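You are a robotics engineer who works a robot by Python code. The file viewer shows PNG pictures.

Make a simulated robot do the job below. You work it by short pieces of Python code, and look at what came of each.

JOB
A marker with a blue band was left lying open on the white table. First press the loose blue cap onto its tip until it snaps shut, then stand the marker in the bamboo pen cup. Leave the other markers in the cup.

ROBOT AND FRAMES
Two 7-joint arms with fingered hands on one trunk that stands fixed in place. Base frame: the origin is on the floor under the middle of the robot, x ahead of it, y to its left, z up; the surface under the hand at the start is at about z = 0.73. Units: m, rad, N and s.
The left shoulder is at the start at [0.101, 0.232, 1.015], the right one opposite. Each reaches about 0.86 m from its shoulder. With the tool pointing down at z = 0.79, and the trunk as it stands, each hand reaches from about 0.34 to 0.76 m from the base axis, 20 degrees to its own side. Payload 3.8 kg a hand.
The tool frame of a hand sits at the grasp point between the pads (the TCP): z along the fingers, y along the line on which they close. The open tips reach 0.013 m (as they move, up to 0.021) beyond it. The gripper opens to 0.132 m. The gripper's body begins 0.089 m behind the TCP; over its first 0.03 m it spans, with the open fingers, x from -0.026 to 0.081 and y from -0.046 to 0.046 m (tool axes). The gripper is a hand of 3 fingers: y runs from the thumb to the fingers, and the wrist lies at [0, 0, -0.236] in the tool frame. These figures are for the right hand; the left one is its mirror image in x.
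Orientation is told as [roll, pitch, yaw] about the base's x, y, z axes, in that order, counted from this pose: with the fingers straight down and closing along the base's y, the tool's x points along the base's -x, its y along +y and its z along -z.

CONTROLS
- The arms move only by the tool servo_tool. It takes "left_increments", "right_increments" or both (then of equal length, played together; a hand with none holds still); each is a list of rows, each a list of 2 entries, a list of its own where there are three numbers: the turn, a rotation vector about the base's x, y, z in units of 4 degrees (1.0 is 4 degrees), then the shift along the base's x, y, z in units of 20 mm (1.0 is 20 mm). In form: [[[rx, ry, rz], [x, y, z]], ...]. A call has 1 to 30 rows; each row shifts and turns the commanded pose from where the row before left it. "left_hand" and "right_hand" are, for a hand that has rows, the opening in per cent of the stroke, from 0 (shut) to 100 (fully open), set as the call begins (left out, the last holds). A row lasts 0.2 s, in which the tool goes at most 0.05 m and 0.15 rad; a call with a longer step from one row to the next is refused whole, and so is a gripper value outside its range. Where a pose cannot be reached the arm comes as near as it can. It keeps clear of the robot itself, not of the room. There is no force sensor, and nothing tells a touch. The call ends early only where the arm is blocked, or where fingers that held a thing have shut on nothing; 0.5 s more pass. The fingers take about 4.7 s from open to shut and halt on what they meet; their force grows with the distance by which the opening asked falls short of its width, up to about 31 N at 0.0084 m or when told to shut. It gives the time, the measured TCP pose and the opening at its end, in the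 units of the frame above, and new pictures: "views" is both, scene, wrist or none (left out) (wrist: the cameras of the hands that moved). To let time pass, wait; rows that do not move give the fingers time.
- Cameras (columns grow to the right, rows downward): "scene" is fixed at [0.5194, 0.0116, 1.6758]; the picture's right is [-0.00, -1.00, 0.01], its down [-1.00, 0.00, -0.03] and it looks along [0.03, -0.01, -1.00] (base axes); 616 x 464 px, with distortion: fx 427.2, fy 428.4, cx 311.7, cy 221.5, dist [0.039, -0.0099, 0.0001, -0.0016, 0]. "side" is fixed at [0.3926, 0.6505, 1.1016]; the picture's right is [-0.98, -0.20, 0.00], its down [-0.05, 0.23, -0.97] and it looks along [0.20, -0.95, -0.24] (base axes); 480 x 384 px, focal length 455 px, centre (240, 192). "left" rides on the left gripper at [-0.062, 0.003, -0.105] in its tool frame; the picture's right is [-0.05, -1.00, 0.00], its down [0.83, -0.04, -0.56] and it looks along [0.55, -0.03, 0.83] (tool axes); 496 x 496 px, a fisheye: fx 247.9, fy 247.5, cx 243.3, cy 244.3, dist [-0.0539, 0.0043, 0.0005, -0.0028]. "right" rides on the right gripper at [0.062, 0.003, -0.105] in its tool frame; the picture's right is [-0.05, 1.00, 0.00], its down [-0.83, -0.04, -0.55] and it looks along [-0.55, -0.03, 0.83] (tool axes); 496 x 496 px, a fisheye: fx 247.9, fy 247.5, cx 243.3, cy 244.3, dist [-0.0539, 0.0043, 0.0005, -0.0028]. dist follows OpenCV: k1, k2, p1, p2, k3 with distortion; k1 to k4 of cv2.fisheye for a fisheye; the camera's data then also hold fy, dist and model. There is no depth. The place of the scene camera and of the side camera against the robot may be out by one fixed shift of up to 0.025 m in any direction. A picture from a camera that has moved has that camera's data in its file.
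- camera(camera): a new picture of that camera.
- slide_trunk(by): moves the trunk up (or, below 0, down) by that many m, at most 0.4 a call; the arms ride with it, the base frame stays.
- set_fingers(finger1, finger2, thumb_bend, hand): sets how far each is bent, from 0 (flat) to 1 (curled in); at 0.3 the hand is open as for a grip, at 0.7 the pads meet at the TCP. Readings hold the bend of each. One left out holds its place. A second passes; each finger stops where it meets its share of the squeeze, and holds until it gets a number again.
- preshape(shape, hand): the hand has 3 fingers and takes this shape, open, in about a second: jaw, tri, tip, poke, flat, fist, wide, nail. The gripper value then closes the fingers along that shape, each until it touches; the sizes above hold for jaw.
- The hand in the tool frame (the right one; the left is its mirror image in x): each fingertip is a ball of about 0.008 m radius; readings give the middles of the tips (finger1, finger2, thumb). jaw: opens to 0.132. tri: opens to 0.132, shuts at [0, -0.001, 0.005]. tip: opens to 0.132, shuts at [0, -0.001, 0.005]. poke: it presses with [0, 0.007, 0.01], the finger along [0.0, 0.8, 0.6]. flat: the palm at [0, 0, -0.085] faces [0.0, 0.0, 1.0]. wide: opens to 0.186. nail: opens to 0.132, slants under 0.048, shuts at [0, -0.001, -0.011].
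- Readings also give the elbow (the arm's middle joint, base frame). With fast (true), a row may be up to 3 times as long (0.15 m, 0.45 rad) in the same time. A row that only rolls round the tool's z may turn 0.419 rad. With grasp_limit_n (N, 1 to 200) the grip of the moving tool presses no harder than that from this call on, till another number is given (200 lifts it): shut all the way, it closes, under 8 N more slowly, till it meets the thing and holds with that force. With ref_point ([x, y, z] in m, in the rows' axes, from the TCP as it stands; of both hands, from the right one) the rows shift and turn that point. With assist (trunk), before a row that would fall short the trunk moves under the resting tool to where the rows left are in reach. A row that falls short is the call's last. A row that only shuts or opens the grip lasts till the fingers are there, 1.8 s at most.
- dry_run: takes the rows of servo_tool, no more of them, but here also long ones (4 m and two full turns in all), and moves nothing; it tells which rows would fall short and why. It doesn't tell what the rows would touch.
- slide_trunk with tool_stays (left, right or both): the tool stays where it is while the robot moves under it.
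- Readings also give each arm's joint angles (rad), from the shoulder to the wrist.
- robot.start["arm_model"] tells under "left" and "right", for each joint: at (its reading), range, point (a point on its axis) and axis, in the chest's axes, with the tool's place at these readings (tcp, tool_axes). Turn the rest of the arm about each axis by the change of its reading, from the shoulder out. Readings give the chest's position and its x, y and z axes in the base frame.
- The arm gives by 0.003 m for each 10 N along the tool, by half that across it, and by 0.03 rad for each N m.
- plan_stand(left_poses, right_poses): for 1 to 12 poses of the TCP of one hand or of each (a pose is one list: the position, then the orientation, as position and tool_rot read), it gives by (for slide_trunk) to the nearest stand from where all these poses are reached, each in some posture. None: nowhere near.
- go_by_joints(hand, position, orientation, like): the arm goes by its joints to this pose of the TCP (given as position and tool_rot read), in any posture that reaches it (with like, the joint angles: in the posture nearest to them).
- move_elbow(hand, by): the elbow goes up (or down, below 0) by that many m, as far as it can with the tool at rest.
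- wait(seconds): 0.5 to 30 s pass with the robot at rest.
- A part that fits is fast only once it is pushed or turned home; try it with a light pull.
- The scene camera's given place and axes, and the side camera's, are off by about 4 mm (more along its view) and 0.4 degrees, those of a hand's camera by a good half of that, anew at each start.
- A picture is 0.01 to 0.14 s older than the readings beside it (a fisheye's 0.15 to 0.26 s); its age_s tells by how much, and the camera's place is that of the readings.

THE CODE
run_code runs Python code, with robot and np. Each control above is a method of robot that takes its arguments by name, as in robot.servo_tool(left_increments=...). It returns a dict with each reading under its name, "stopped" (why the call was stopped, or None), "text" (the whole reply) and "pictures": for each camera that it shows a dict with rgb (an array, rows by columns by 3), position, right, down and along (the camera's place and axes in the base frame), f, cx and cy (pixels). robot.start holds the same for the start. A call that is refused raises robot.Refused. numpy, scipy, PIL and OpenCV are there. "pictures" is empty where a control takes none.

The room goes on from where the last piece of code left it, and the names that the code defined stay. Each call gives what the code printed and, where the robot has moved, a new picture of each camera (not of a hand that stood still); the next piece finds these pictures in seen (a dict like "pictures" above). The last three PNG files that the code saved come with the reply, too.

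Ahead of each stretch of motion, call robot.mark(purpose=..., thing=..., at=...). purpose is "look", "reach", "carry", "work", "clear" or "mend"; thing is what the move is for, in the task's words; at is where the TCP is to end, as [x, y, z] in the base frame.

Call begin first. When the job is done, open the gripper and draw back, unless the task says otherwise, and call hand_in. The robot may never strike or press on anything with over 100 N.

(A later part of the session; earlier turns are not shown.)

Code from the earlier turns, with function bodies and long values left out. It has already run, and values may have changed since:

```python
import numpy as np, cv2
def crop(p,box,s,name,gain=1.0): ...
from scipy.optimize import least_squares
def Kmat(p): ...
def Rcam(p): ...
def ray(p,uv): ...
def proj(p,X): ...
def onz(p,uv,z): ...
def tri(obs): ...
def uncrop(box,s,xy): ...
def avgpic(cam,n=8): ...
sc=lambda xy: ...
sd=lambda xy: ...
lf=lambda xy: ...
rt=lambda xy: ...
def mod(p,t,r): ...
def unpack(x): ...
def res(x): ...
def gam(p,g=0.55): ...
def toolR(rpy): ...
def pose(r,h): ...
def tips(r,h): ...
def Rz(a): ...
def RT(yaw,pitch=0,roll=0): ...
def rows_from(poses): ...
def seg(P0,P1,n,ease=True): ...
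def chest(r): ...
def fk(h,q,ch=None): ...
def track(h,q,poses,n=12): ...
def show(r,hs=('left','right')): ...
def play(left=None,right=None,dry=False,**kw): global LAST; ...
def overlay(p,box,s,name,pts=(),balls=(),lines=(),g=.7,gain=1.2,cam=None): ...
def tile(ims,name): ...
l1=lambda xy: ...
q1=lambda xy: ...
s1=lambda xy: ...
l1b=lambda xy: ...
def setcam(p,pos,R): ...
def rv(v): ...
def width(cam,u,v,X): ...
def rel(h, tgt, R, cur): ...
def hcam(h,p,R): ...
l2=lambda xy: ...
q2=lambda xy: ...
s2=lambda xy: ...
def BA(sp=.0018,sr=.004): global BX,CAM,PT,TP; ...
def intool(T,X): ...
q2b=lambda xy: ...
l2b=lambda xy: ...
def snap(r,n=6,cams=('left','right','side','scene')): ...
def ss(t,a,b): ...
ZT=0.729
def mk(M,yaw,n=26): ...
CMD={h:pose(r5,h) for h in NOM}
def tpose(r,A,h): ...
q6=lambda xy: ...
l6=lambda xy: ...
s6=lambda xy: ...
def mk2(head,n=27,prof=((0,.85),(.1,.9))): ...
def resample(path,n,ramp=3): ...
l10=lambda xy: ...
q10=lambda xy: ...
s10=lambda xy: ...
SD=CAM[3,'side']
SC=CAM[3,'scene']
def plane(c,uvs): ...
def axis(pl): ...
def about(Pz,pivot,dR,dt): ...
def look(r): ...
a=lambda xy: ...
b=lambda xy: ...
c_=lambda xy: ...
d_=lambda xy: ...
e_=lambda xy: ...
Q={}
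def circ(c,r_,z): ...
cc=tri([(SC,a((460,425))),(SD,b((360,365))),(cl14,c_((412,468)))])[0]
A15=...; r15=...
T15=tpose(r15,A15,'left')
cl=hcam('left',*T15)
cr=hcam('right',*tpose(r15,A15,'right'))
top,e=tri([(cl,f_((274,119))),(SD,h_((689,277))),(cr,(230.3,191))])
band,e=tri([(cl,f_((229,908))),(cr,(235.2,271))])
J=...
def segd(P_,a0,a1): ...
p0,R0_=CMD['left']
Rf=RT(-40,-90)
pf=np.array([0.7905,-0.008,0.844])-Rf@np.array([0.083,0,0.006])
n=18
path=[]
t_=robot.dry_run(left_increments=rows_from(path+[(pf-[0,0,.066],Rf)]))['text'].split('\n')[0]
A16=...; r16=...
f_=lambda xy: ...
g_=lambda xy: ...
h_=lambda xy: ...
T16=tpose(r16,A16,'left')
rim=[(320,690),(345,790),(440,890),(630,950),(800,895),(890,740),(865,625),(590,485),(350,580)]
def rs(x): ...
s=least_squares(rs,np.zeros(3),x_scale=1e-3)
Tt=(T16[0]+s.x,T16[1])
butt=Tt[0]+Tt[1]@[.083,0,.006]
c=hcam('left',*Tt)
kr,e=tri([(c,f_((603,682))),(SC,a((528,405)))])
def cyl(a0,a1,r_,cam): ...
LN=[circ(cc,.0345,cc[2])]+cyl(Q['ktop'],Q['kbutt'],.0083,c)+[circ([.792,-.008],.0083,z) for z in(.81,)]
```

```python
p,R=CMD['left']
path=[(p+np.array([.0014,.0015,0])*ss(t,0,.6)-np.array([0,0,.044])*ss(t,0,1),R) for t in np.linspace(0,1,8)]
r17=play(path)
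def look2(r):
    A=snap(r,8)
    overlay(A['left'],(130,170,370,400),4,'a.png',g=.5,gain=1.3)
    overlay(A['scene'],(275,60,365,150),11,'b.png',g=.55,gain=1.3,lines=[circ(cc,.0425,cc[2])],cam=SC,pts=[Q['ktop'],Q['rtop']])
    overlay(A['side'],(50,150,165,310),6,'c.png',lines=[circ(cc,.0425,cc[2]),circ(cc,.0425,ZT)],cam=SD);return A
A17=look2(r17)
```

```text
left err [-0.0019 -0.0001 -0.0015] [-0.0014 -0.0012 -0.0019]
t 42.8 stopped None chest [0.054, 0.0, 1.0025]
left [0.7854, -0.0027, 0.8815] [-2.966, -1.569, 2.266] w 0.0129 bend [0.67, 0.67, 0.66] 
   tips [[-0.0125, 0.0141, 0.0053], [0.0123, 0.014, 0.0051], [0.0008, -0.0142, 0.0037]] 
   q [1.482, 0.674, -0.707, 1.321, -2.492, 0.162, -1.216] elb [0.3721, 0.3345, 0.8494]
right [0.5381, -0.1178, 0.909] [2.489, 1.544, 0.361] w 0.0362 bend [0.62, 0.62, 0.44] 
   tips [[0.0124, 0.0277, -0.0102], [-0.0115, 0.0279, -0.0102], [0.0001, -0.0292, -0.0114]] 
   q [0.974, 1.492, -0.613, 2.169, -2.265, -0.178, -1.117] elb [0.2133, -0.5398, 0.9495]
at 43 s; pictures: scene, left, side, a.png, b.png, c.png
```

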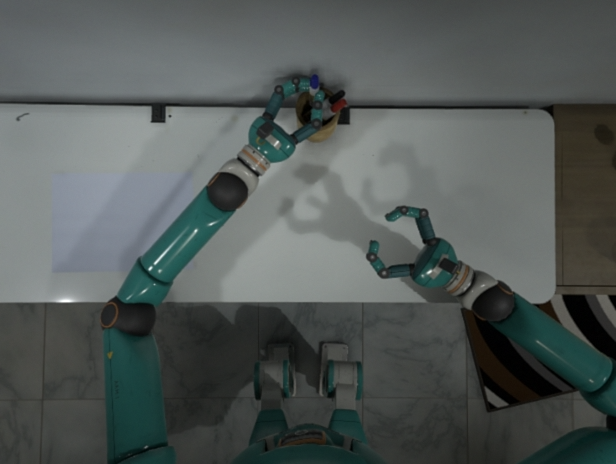

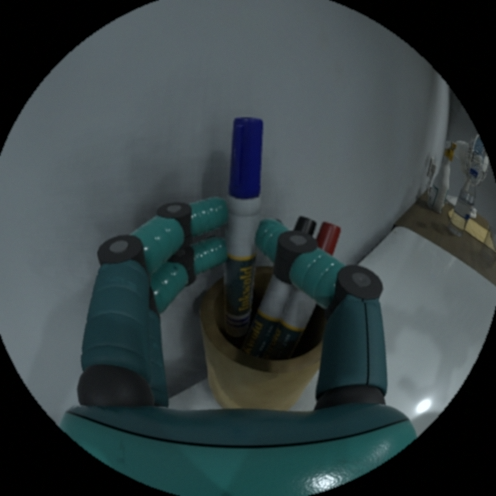

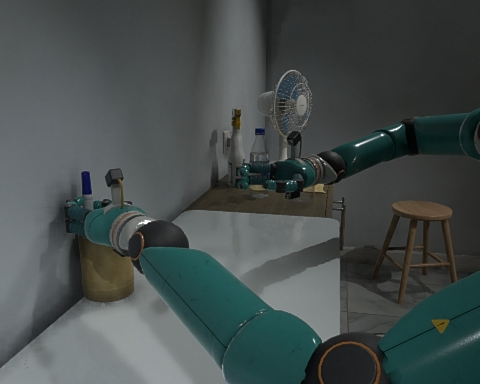

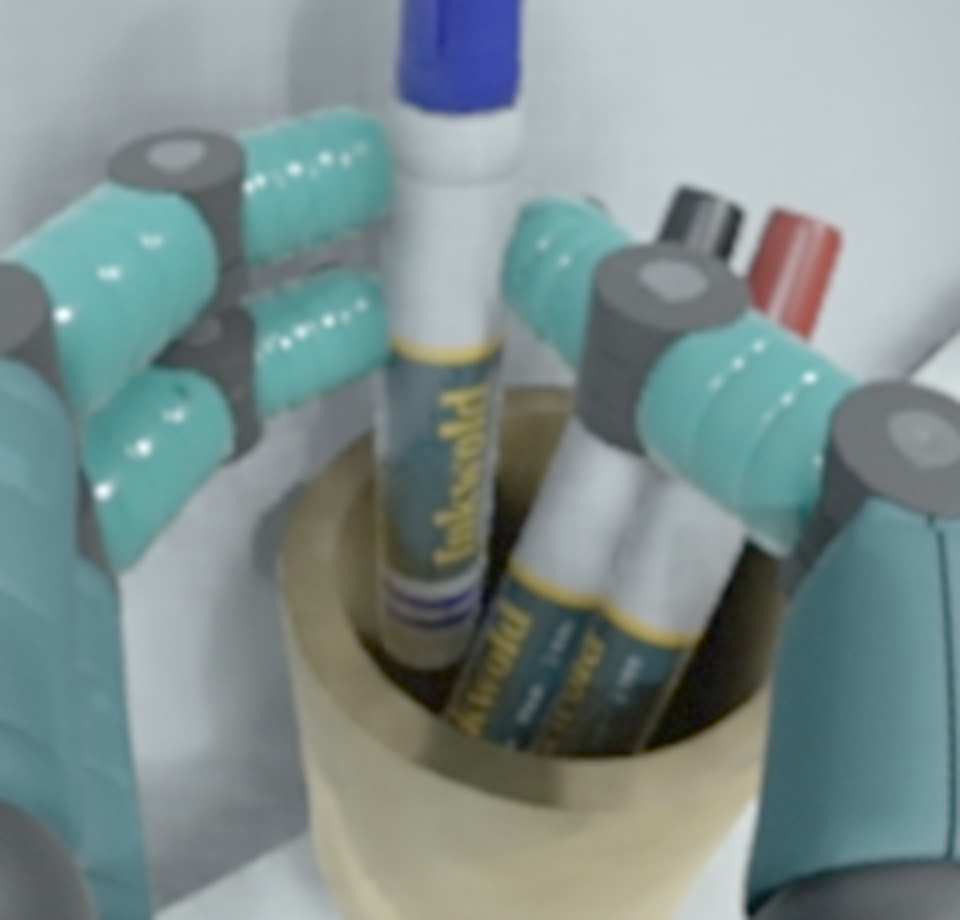

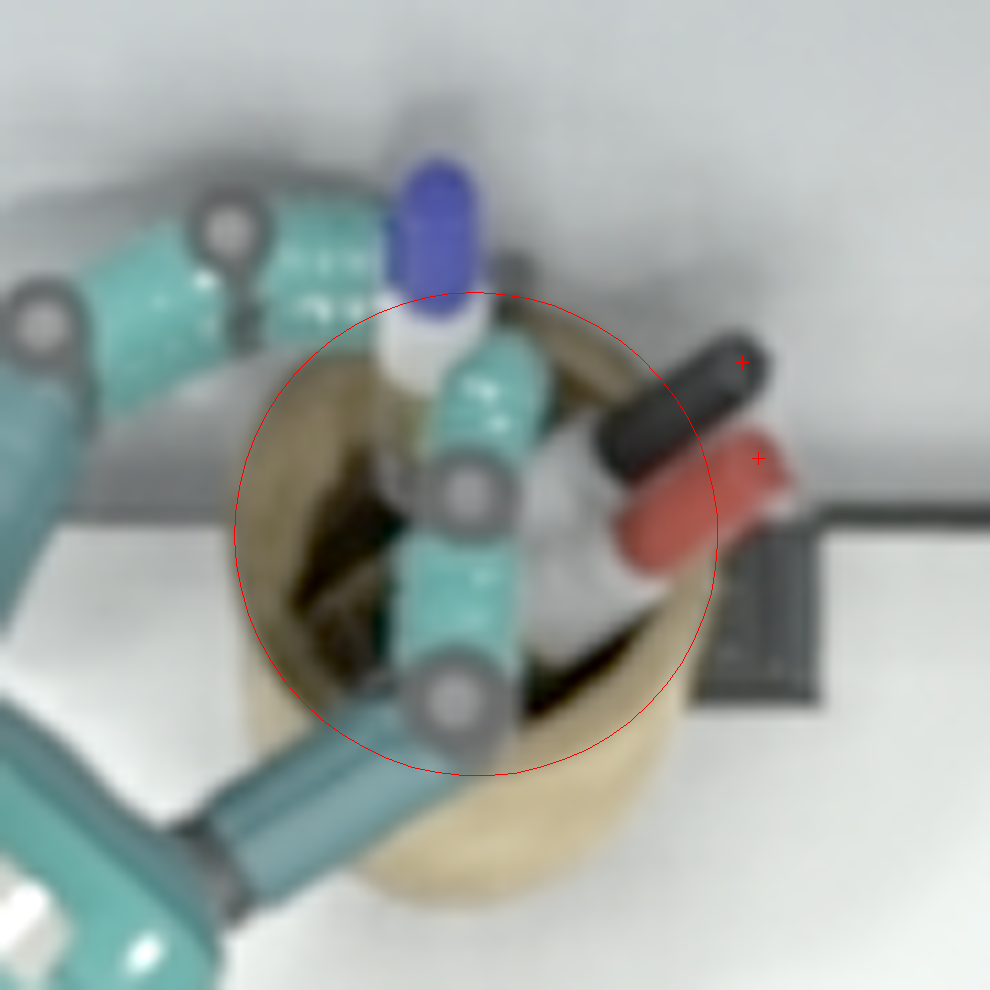

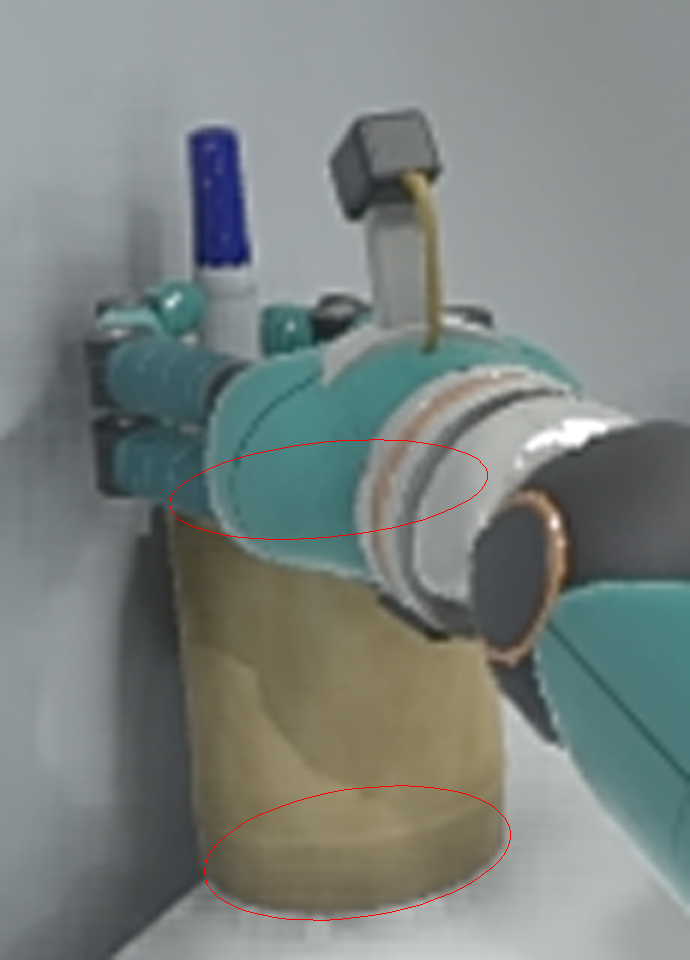

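```python
p,R=CMD['left']
r18=play(seg((p,R),(p-[0,0,.0175],R),4),grasp_limit_n=4)
robot.mark(purpose='clear',thing='closed marker standing in the bamboo pen cup',at=CMD['left'][0].tolist())
r18=play([CMD['left']]*4,left_hand=15.5)
A18=look2(r18)
```

```text
left err [ 0.0005  0.     -0.001 ] [-0.0012 -0.0013  0.0001]
t 44.1 stopped None chest [0.0539, 0.0, 1.0025]
left [0.7878, -0.0026, 0.8645] [-3.11, -1.569, 2.412] w 0.0129 bend [0.66, 0.66, 0.66] 
   tips [[-0.0125, 0.0141, 0.0053], [0.0123, 0.014, 0.0051], [-0.0008, -0.0161, 0.0049]] 
   q [1.468, 0.661, -0.721, 1.288, -2.494, 0.122, -1.229] elb [0.3707, 0.3319, 0.8485]
right [0.5381, -0.1178, 0.909] [2.486, 1.543, 0.357] w 0.0362 bend [0.62, 0.62, 0.44] 
   tips [[0.0124, 0.0277, -0.0102], [-0.0115, 0.0279, -0.0102], [0.0001, -0.0292, -0.0114]] 
   q [0.974, 1.492, -0.614, 2.169, -2.265, -0.178, -1.117] elb [0.2133, -0.5398, 0.9495]
left err [ 0.0006 -0.0002 -0.0008] [-0.0017 -0.0022  0.0019]
t 45.4 stopped None chest [0.0539, 0.0, 1.0025]
left [0.7879, -0.0028, 0.8647] [3.083, -1.568, 2.504] w 0.0201 bend [0.64, 0.64, 0.64] 
   tips [[-0.0123, 0.017, 0.0048], [0.0118, 0.0182, 0.0045], [-0.0004, -0.0201, 0.0037]] 
   q [1.468, 0.661, -0.721, 1.288, -2.494, 0.122, -1.229] elb [0.3707, 0.3319, 0.8485]
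right [0.5381, -0.1178, 0.909] [2.487, 1.543, 0.358] w 0.0362 bend [0.62, 0.62, 0.44] 
   tips [[0.0124, 0.0277, -0.0102], [-0.0115, 0.0279, -0.0102], [0.0001, -0.0292, -0.0114]] 
   q [0.974, 1.492, -0.614, 2.169, -2.265, -0.178, -1.117] elb [0.2133, -0.5398, 0.9495]
at 46 s; pictures: scene, left, side, a.png, b.png, c.png
```

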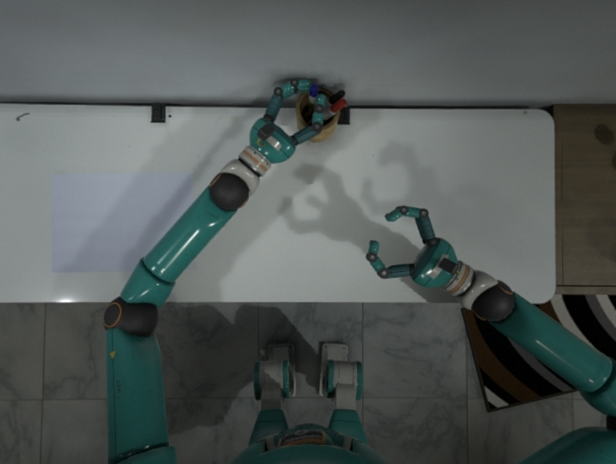

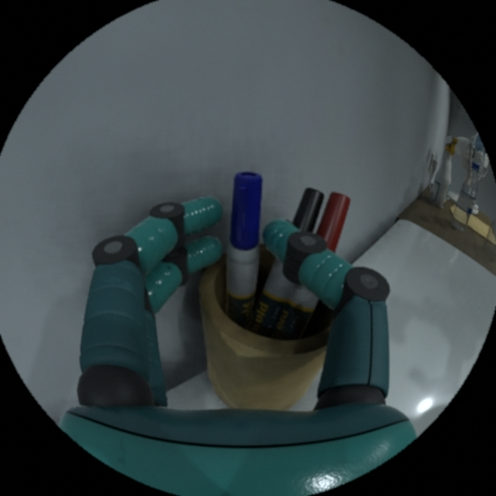

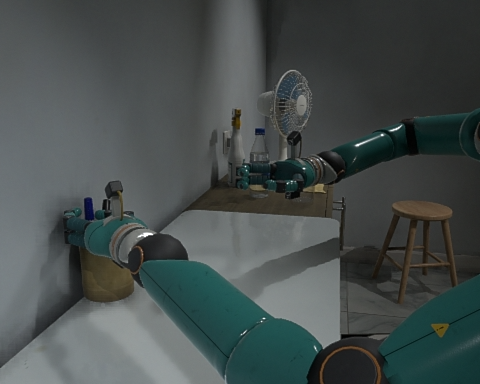

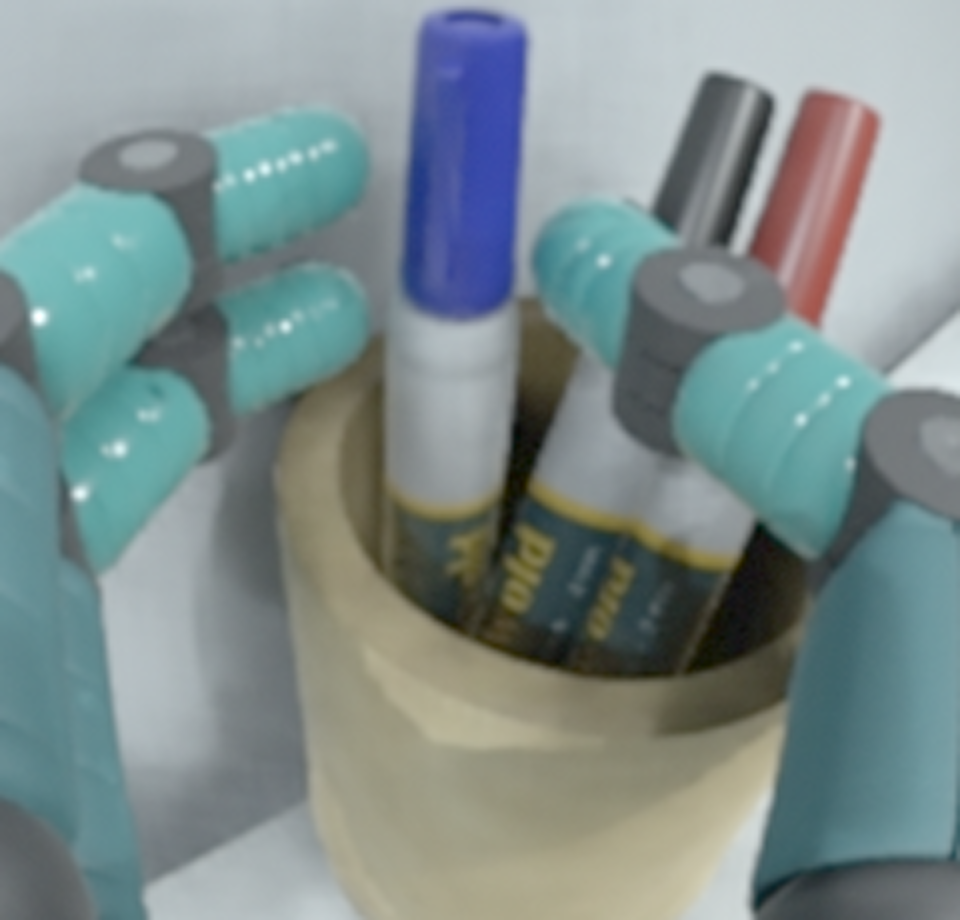

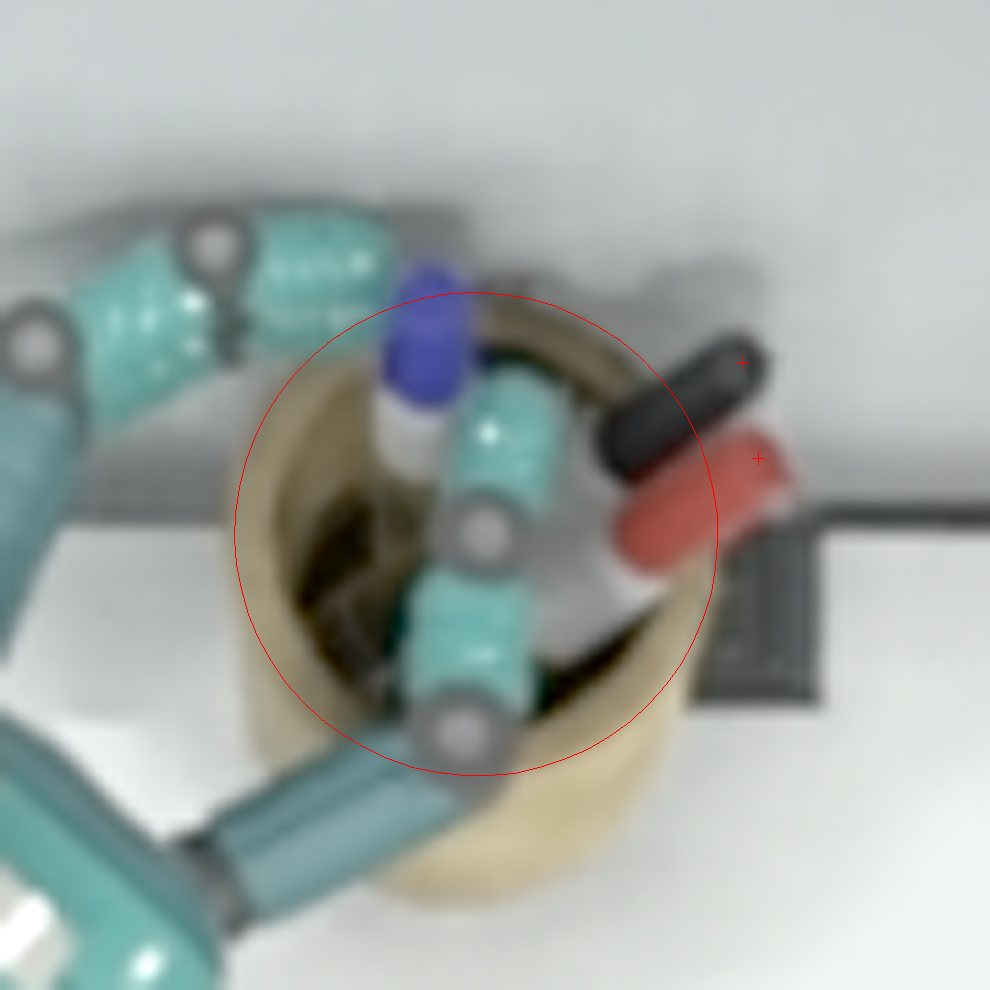

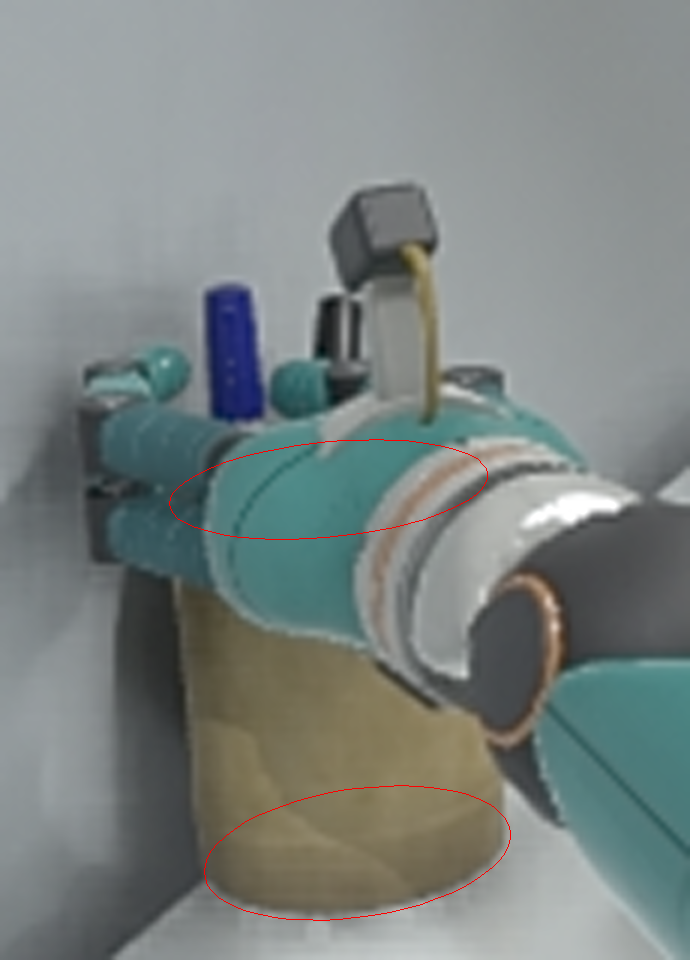

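```python
p,R=CMD['left']
pa=p-R[:,2]*0.04+[0,0,.03];pb=p-R[:,2]*0.21+[0,0,.09]
path1=[(p+(pa-p)*u,R) for u in (0,.1,.3,.6,1)];path2=seg((pa,R),(pb,R),10)
t_=robot.dry_run(left_increments=rows_from(path1+path2[1:]))['text'].split('\n')[0];print(t_)
if t_.startswith('every'):
    robot.mark(purpose='clear',thing='closed marker standing in the bamboo pen cup',at=pb.tolist())
    play(path1); r19=play(path2,left_hand=60)
    A19=snap(r19,10)
    overlay(A19['left'],(190,130,310,290),6,'a.png',g=.55,gain=1.3)
    overlay(A19['scene'],(275,60,365,150),11,'b.png',g=.55,gain=1.3,lines=[circ(cc,.0425,cc[2])],cam=SC,pts=[Q['ktop'],Q['rtop']])
    overlay(A19['side'],(50,150,165,310),6,'c.png',lines=[circ(cc,.0425,ZT)],cam=SD)
```

```text
every row is in reach
left err [-0.0004  0.0002 -0.0012] [0.0002 0.     0.0011]
t 47.3 stopped None chest [0.054, -0.0001, 1.0025]
left [0.7563, 0.0233, 0.8943] [-2.464, -1.571, 1.767] w 0.0201 bend [0.64, 0.64, 0.64] 
   tips [[-0.0123, 0.017, 0.0048], [0.0118, 0.0182, 0.0045], [-0.0004, -0.0201, 0.0037]] 
   q [1.379, 0.742, -0.609, 1.515, -2.517, 0.26, -1.206] elb [0.3513, 0.3613, 0.8377]
right [0.5382, -0.1179, 0.909] [2.481, 1.542, 0.351] w 0.0362 bend [0.62, 0.62, 0.44] 
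   tips [[0.0124, 0.0277, -0.0102], [-0.0115, 0.0279, -0.0102], [0.0001, -0.0292, -0.0114]] 
   q [0.976, 1.492, -0.614, 2.169, -2.265, -0.18, -1.115] elb [0.2133, -0.5398, 0.9495]
left err [-0.0026 -0.0001 -0.0004] [-0.0008 -0.0001  0.0021]
t 49.7 stopped None chest [0.054, 0.0, 1.0025]
left [0.6238, 0.1322, 0.9551] [-2.384, -1.57, 1.688] w 0.0786 bend [0.46, 0.46, 0.47] 
   tips [[-0.0123, 0.047, 0.0057], [0.012, 0.0466, 0.0052], [0.0004, -0.0496, 0.004]] 
   q [0.993, 1.117, -0.257, 2.115, -2.429, 0.424, -1.059] elb [0.2525, 0.4899, 0.8579]
right [0.5382, -0.1178, 0.909] [2.487, 1.543, 0.357] w 0.0362 bend [0.62, 0.62, 0.44] 
   tips [[0.0124, 0.0277, -0.0102], [-0.0115, 0.0279, -0.0102], [0.0001, -0.0292, -0.0114]] 
   q [0.974, 1.492, -0.614, 2.169, -2.265, -0.178, -1.115] elb [0.2133, -0.5398, 0.9495]
at 50 s; pictures: scene, left, side, a.png, b.png, c.png
```

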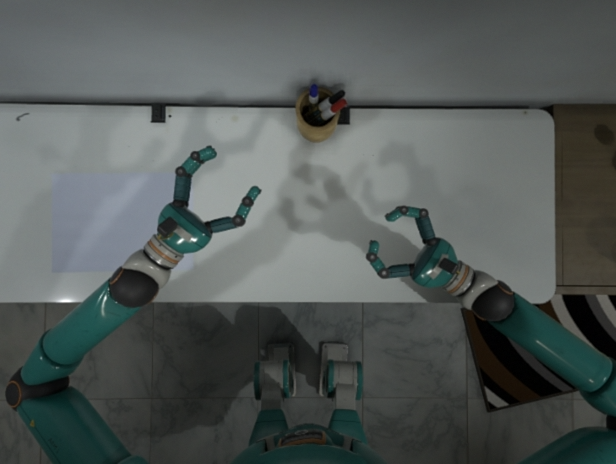

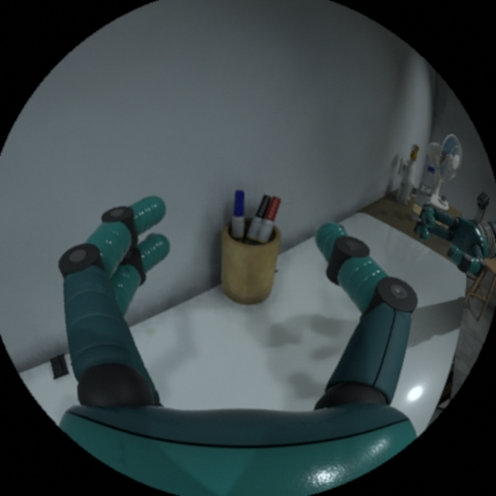

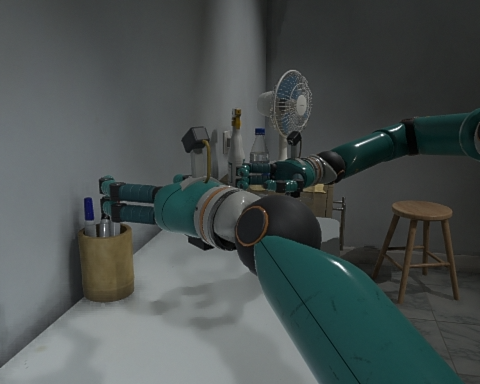

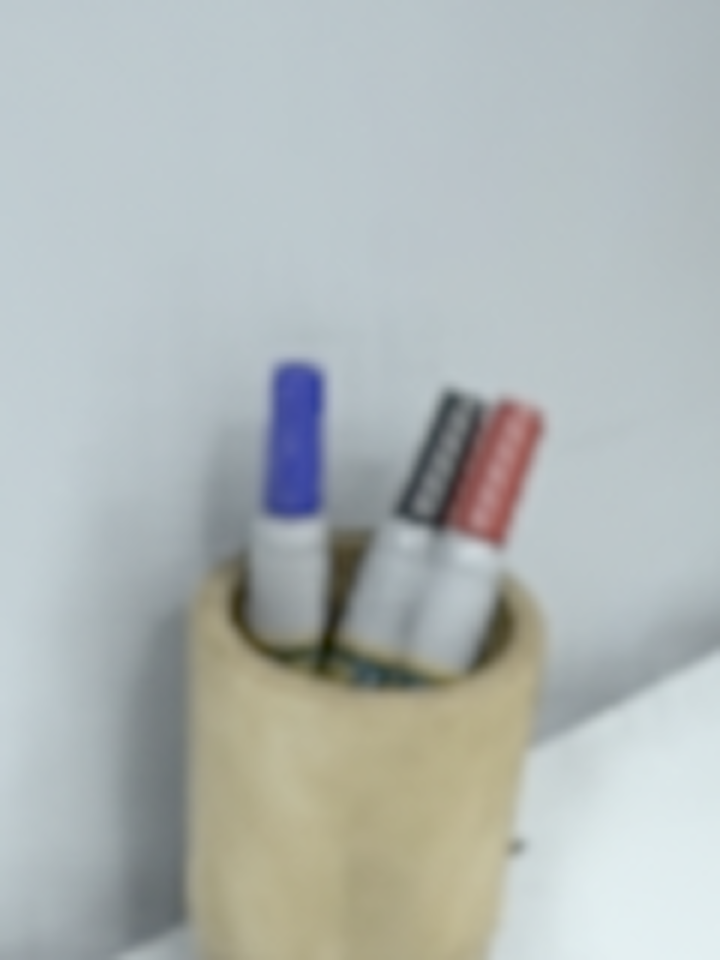

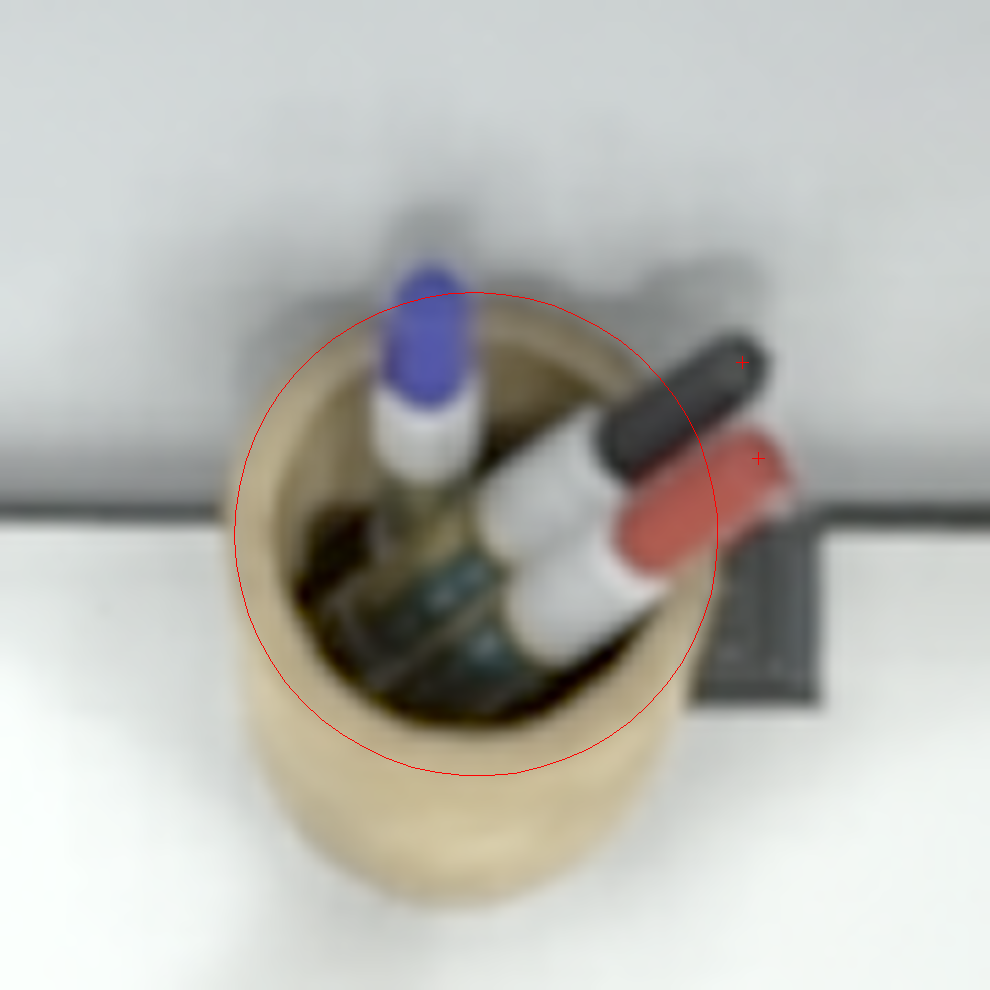

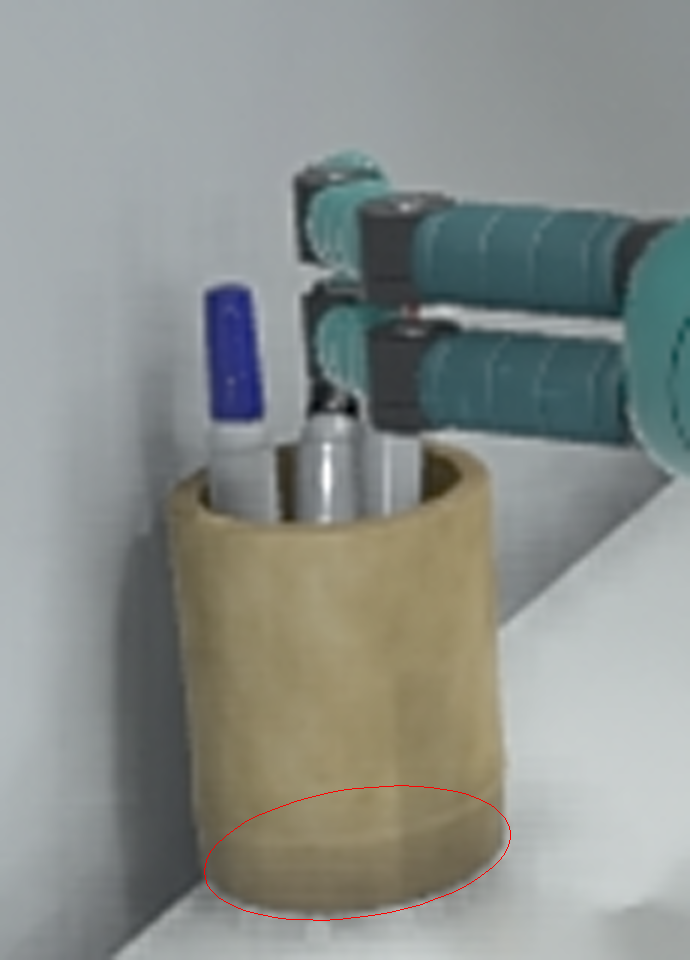

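Request:
hand_in()

```text
Handed in.
```

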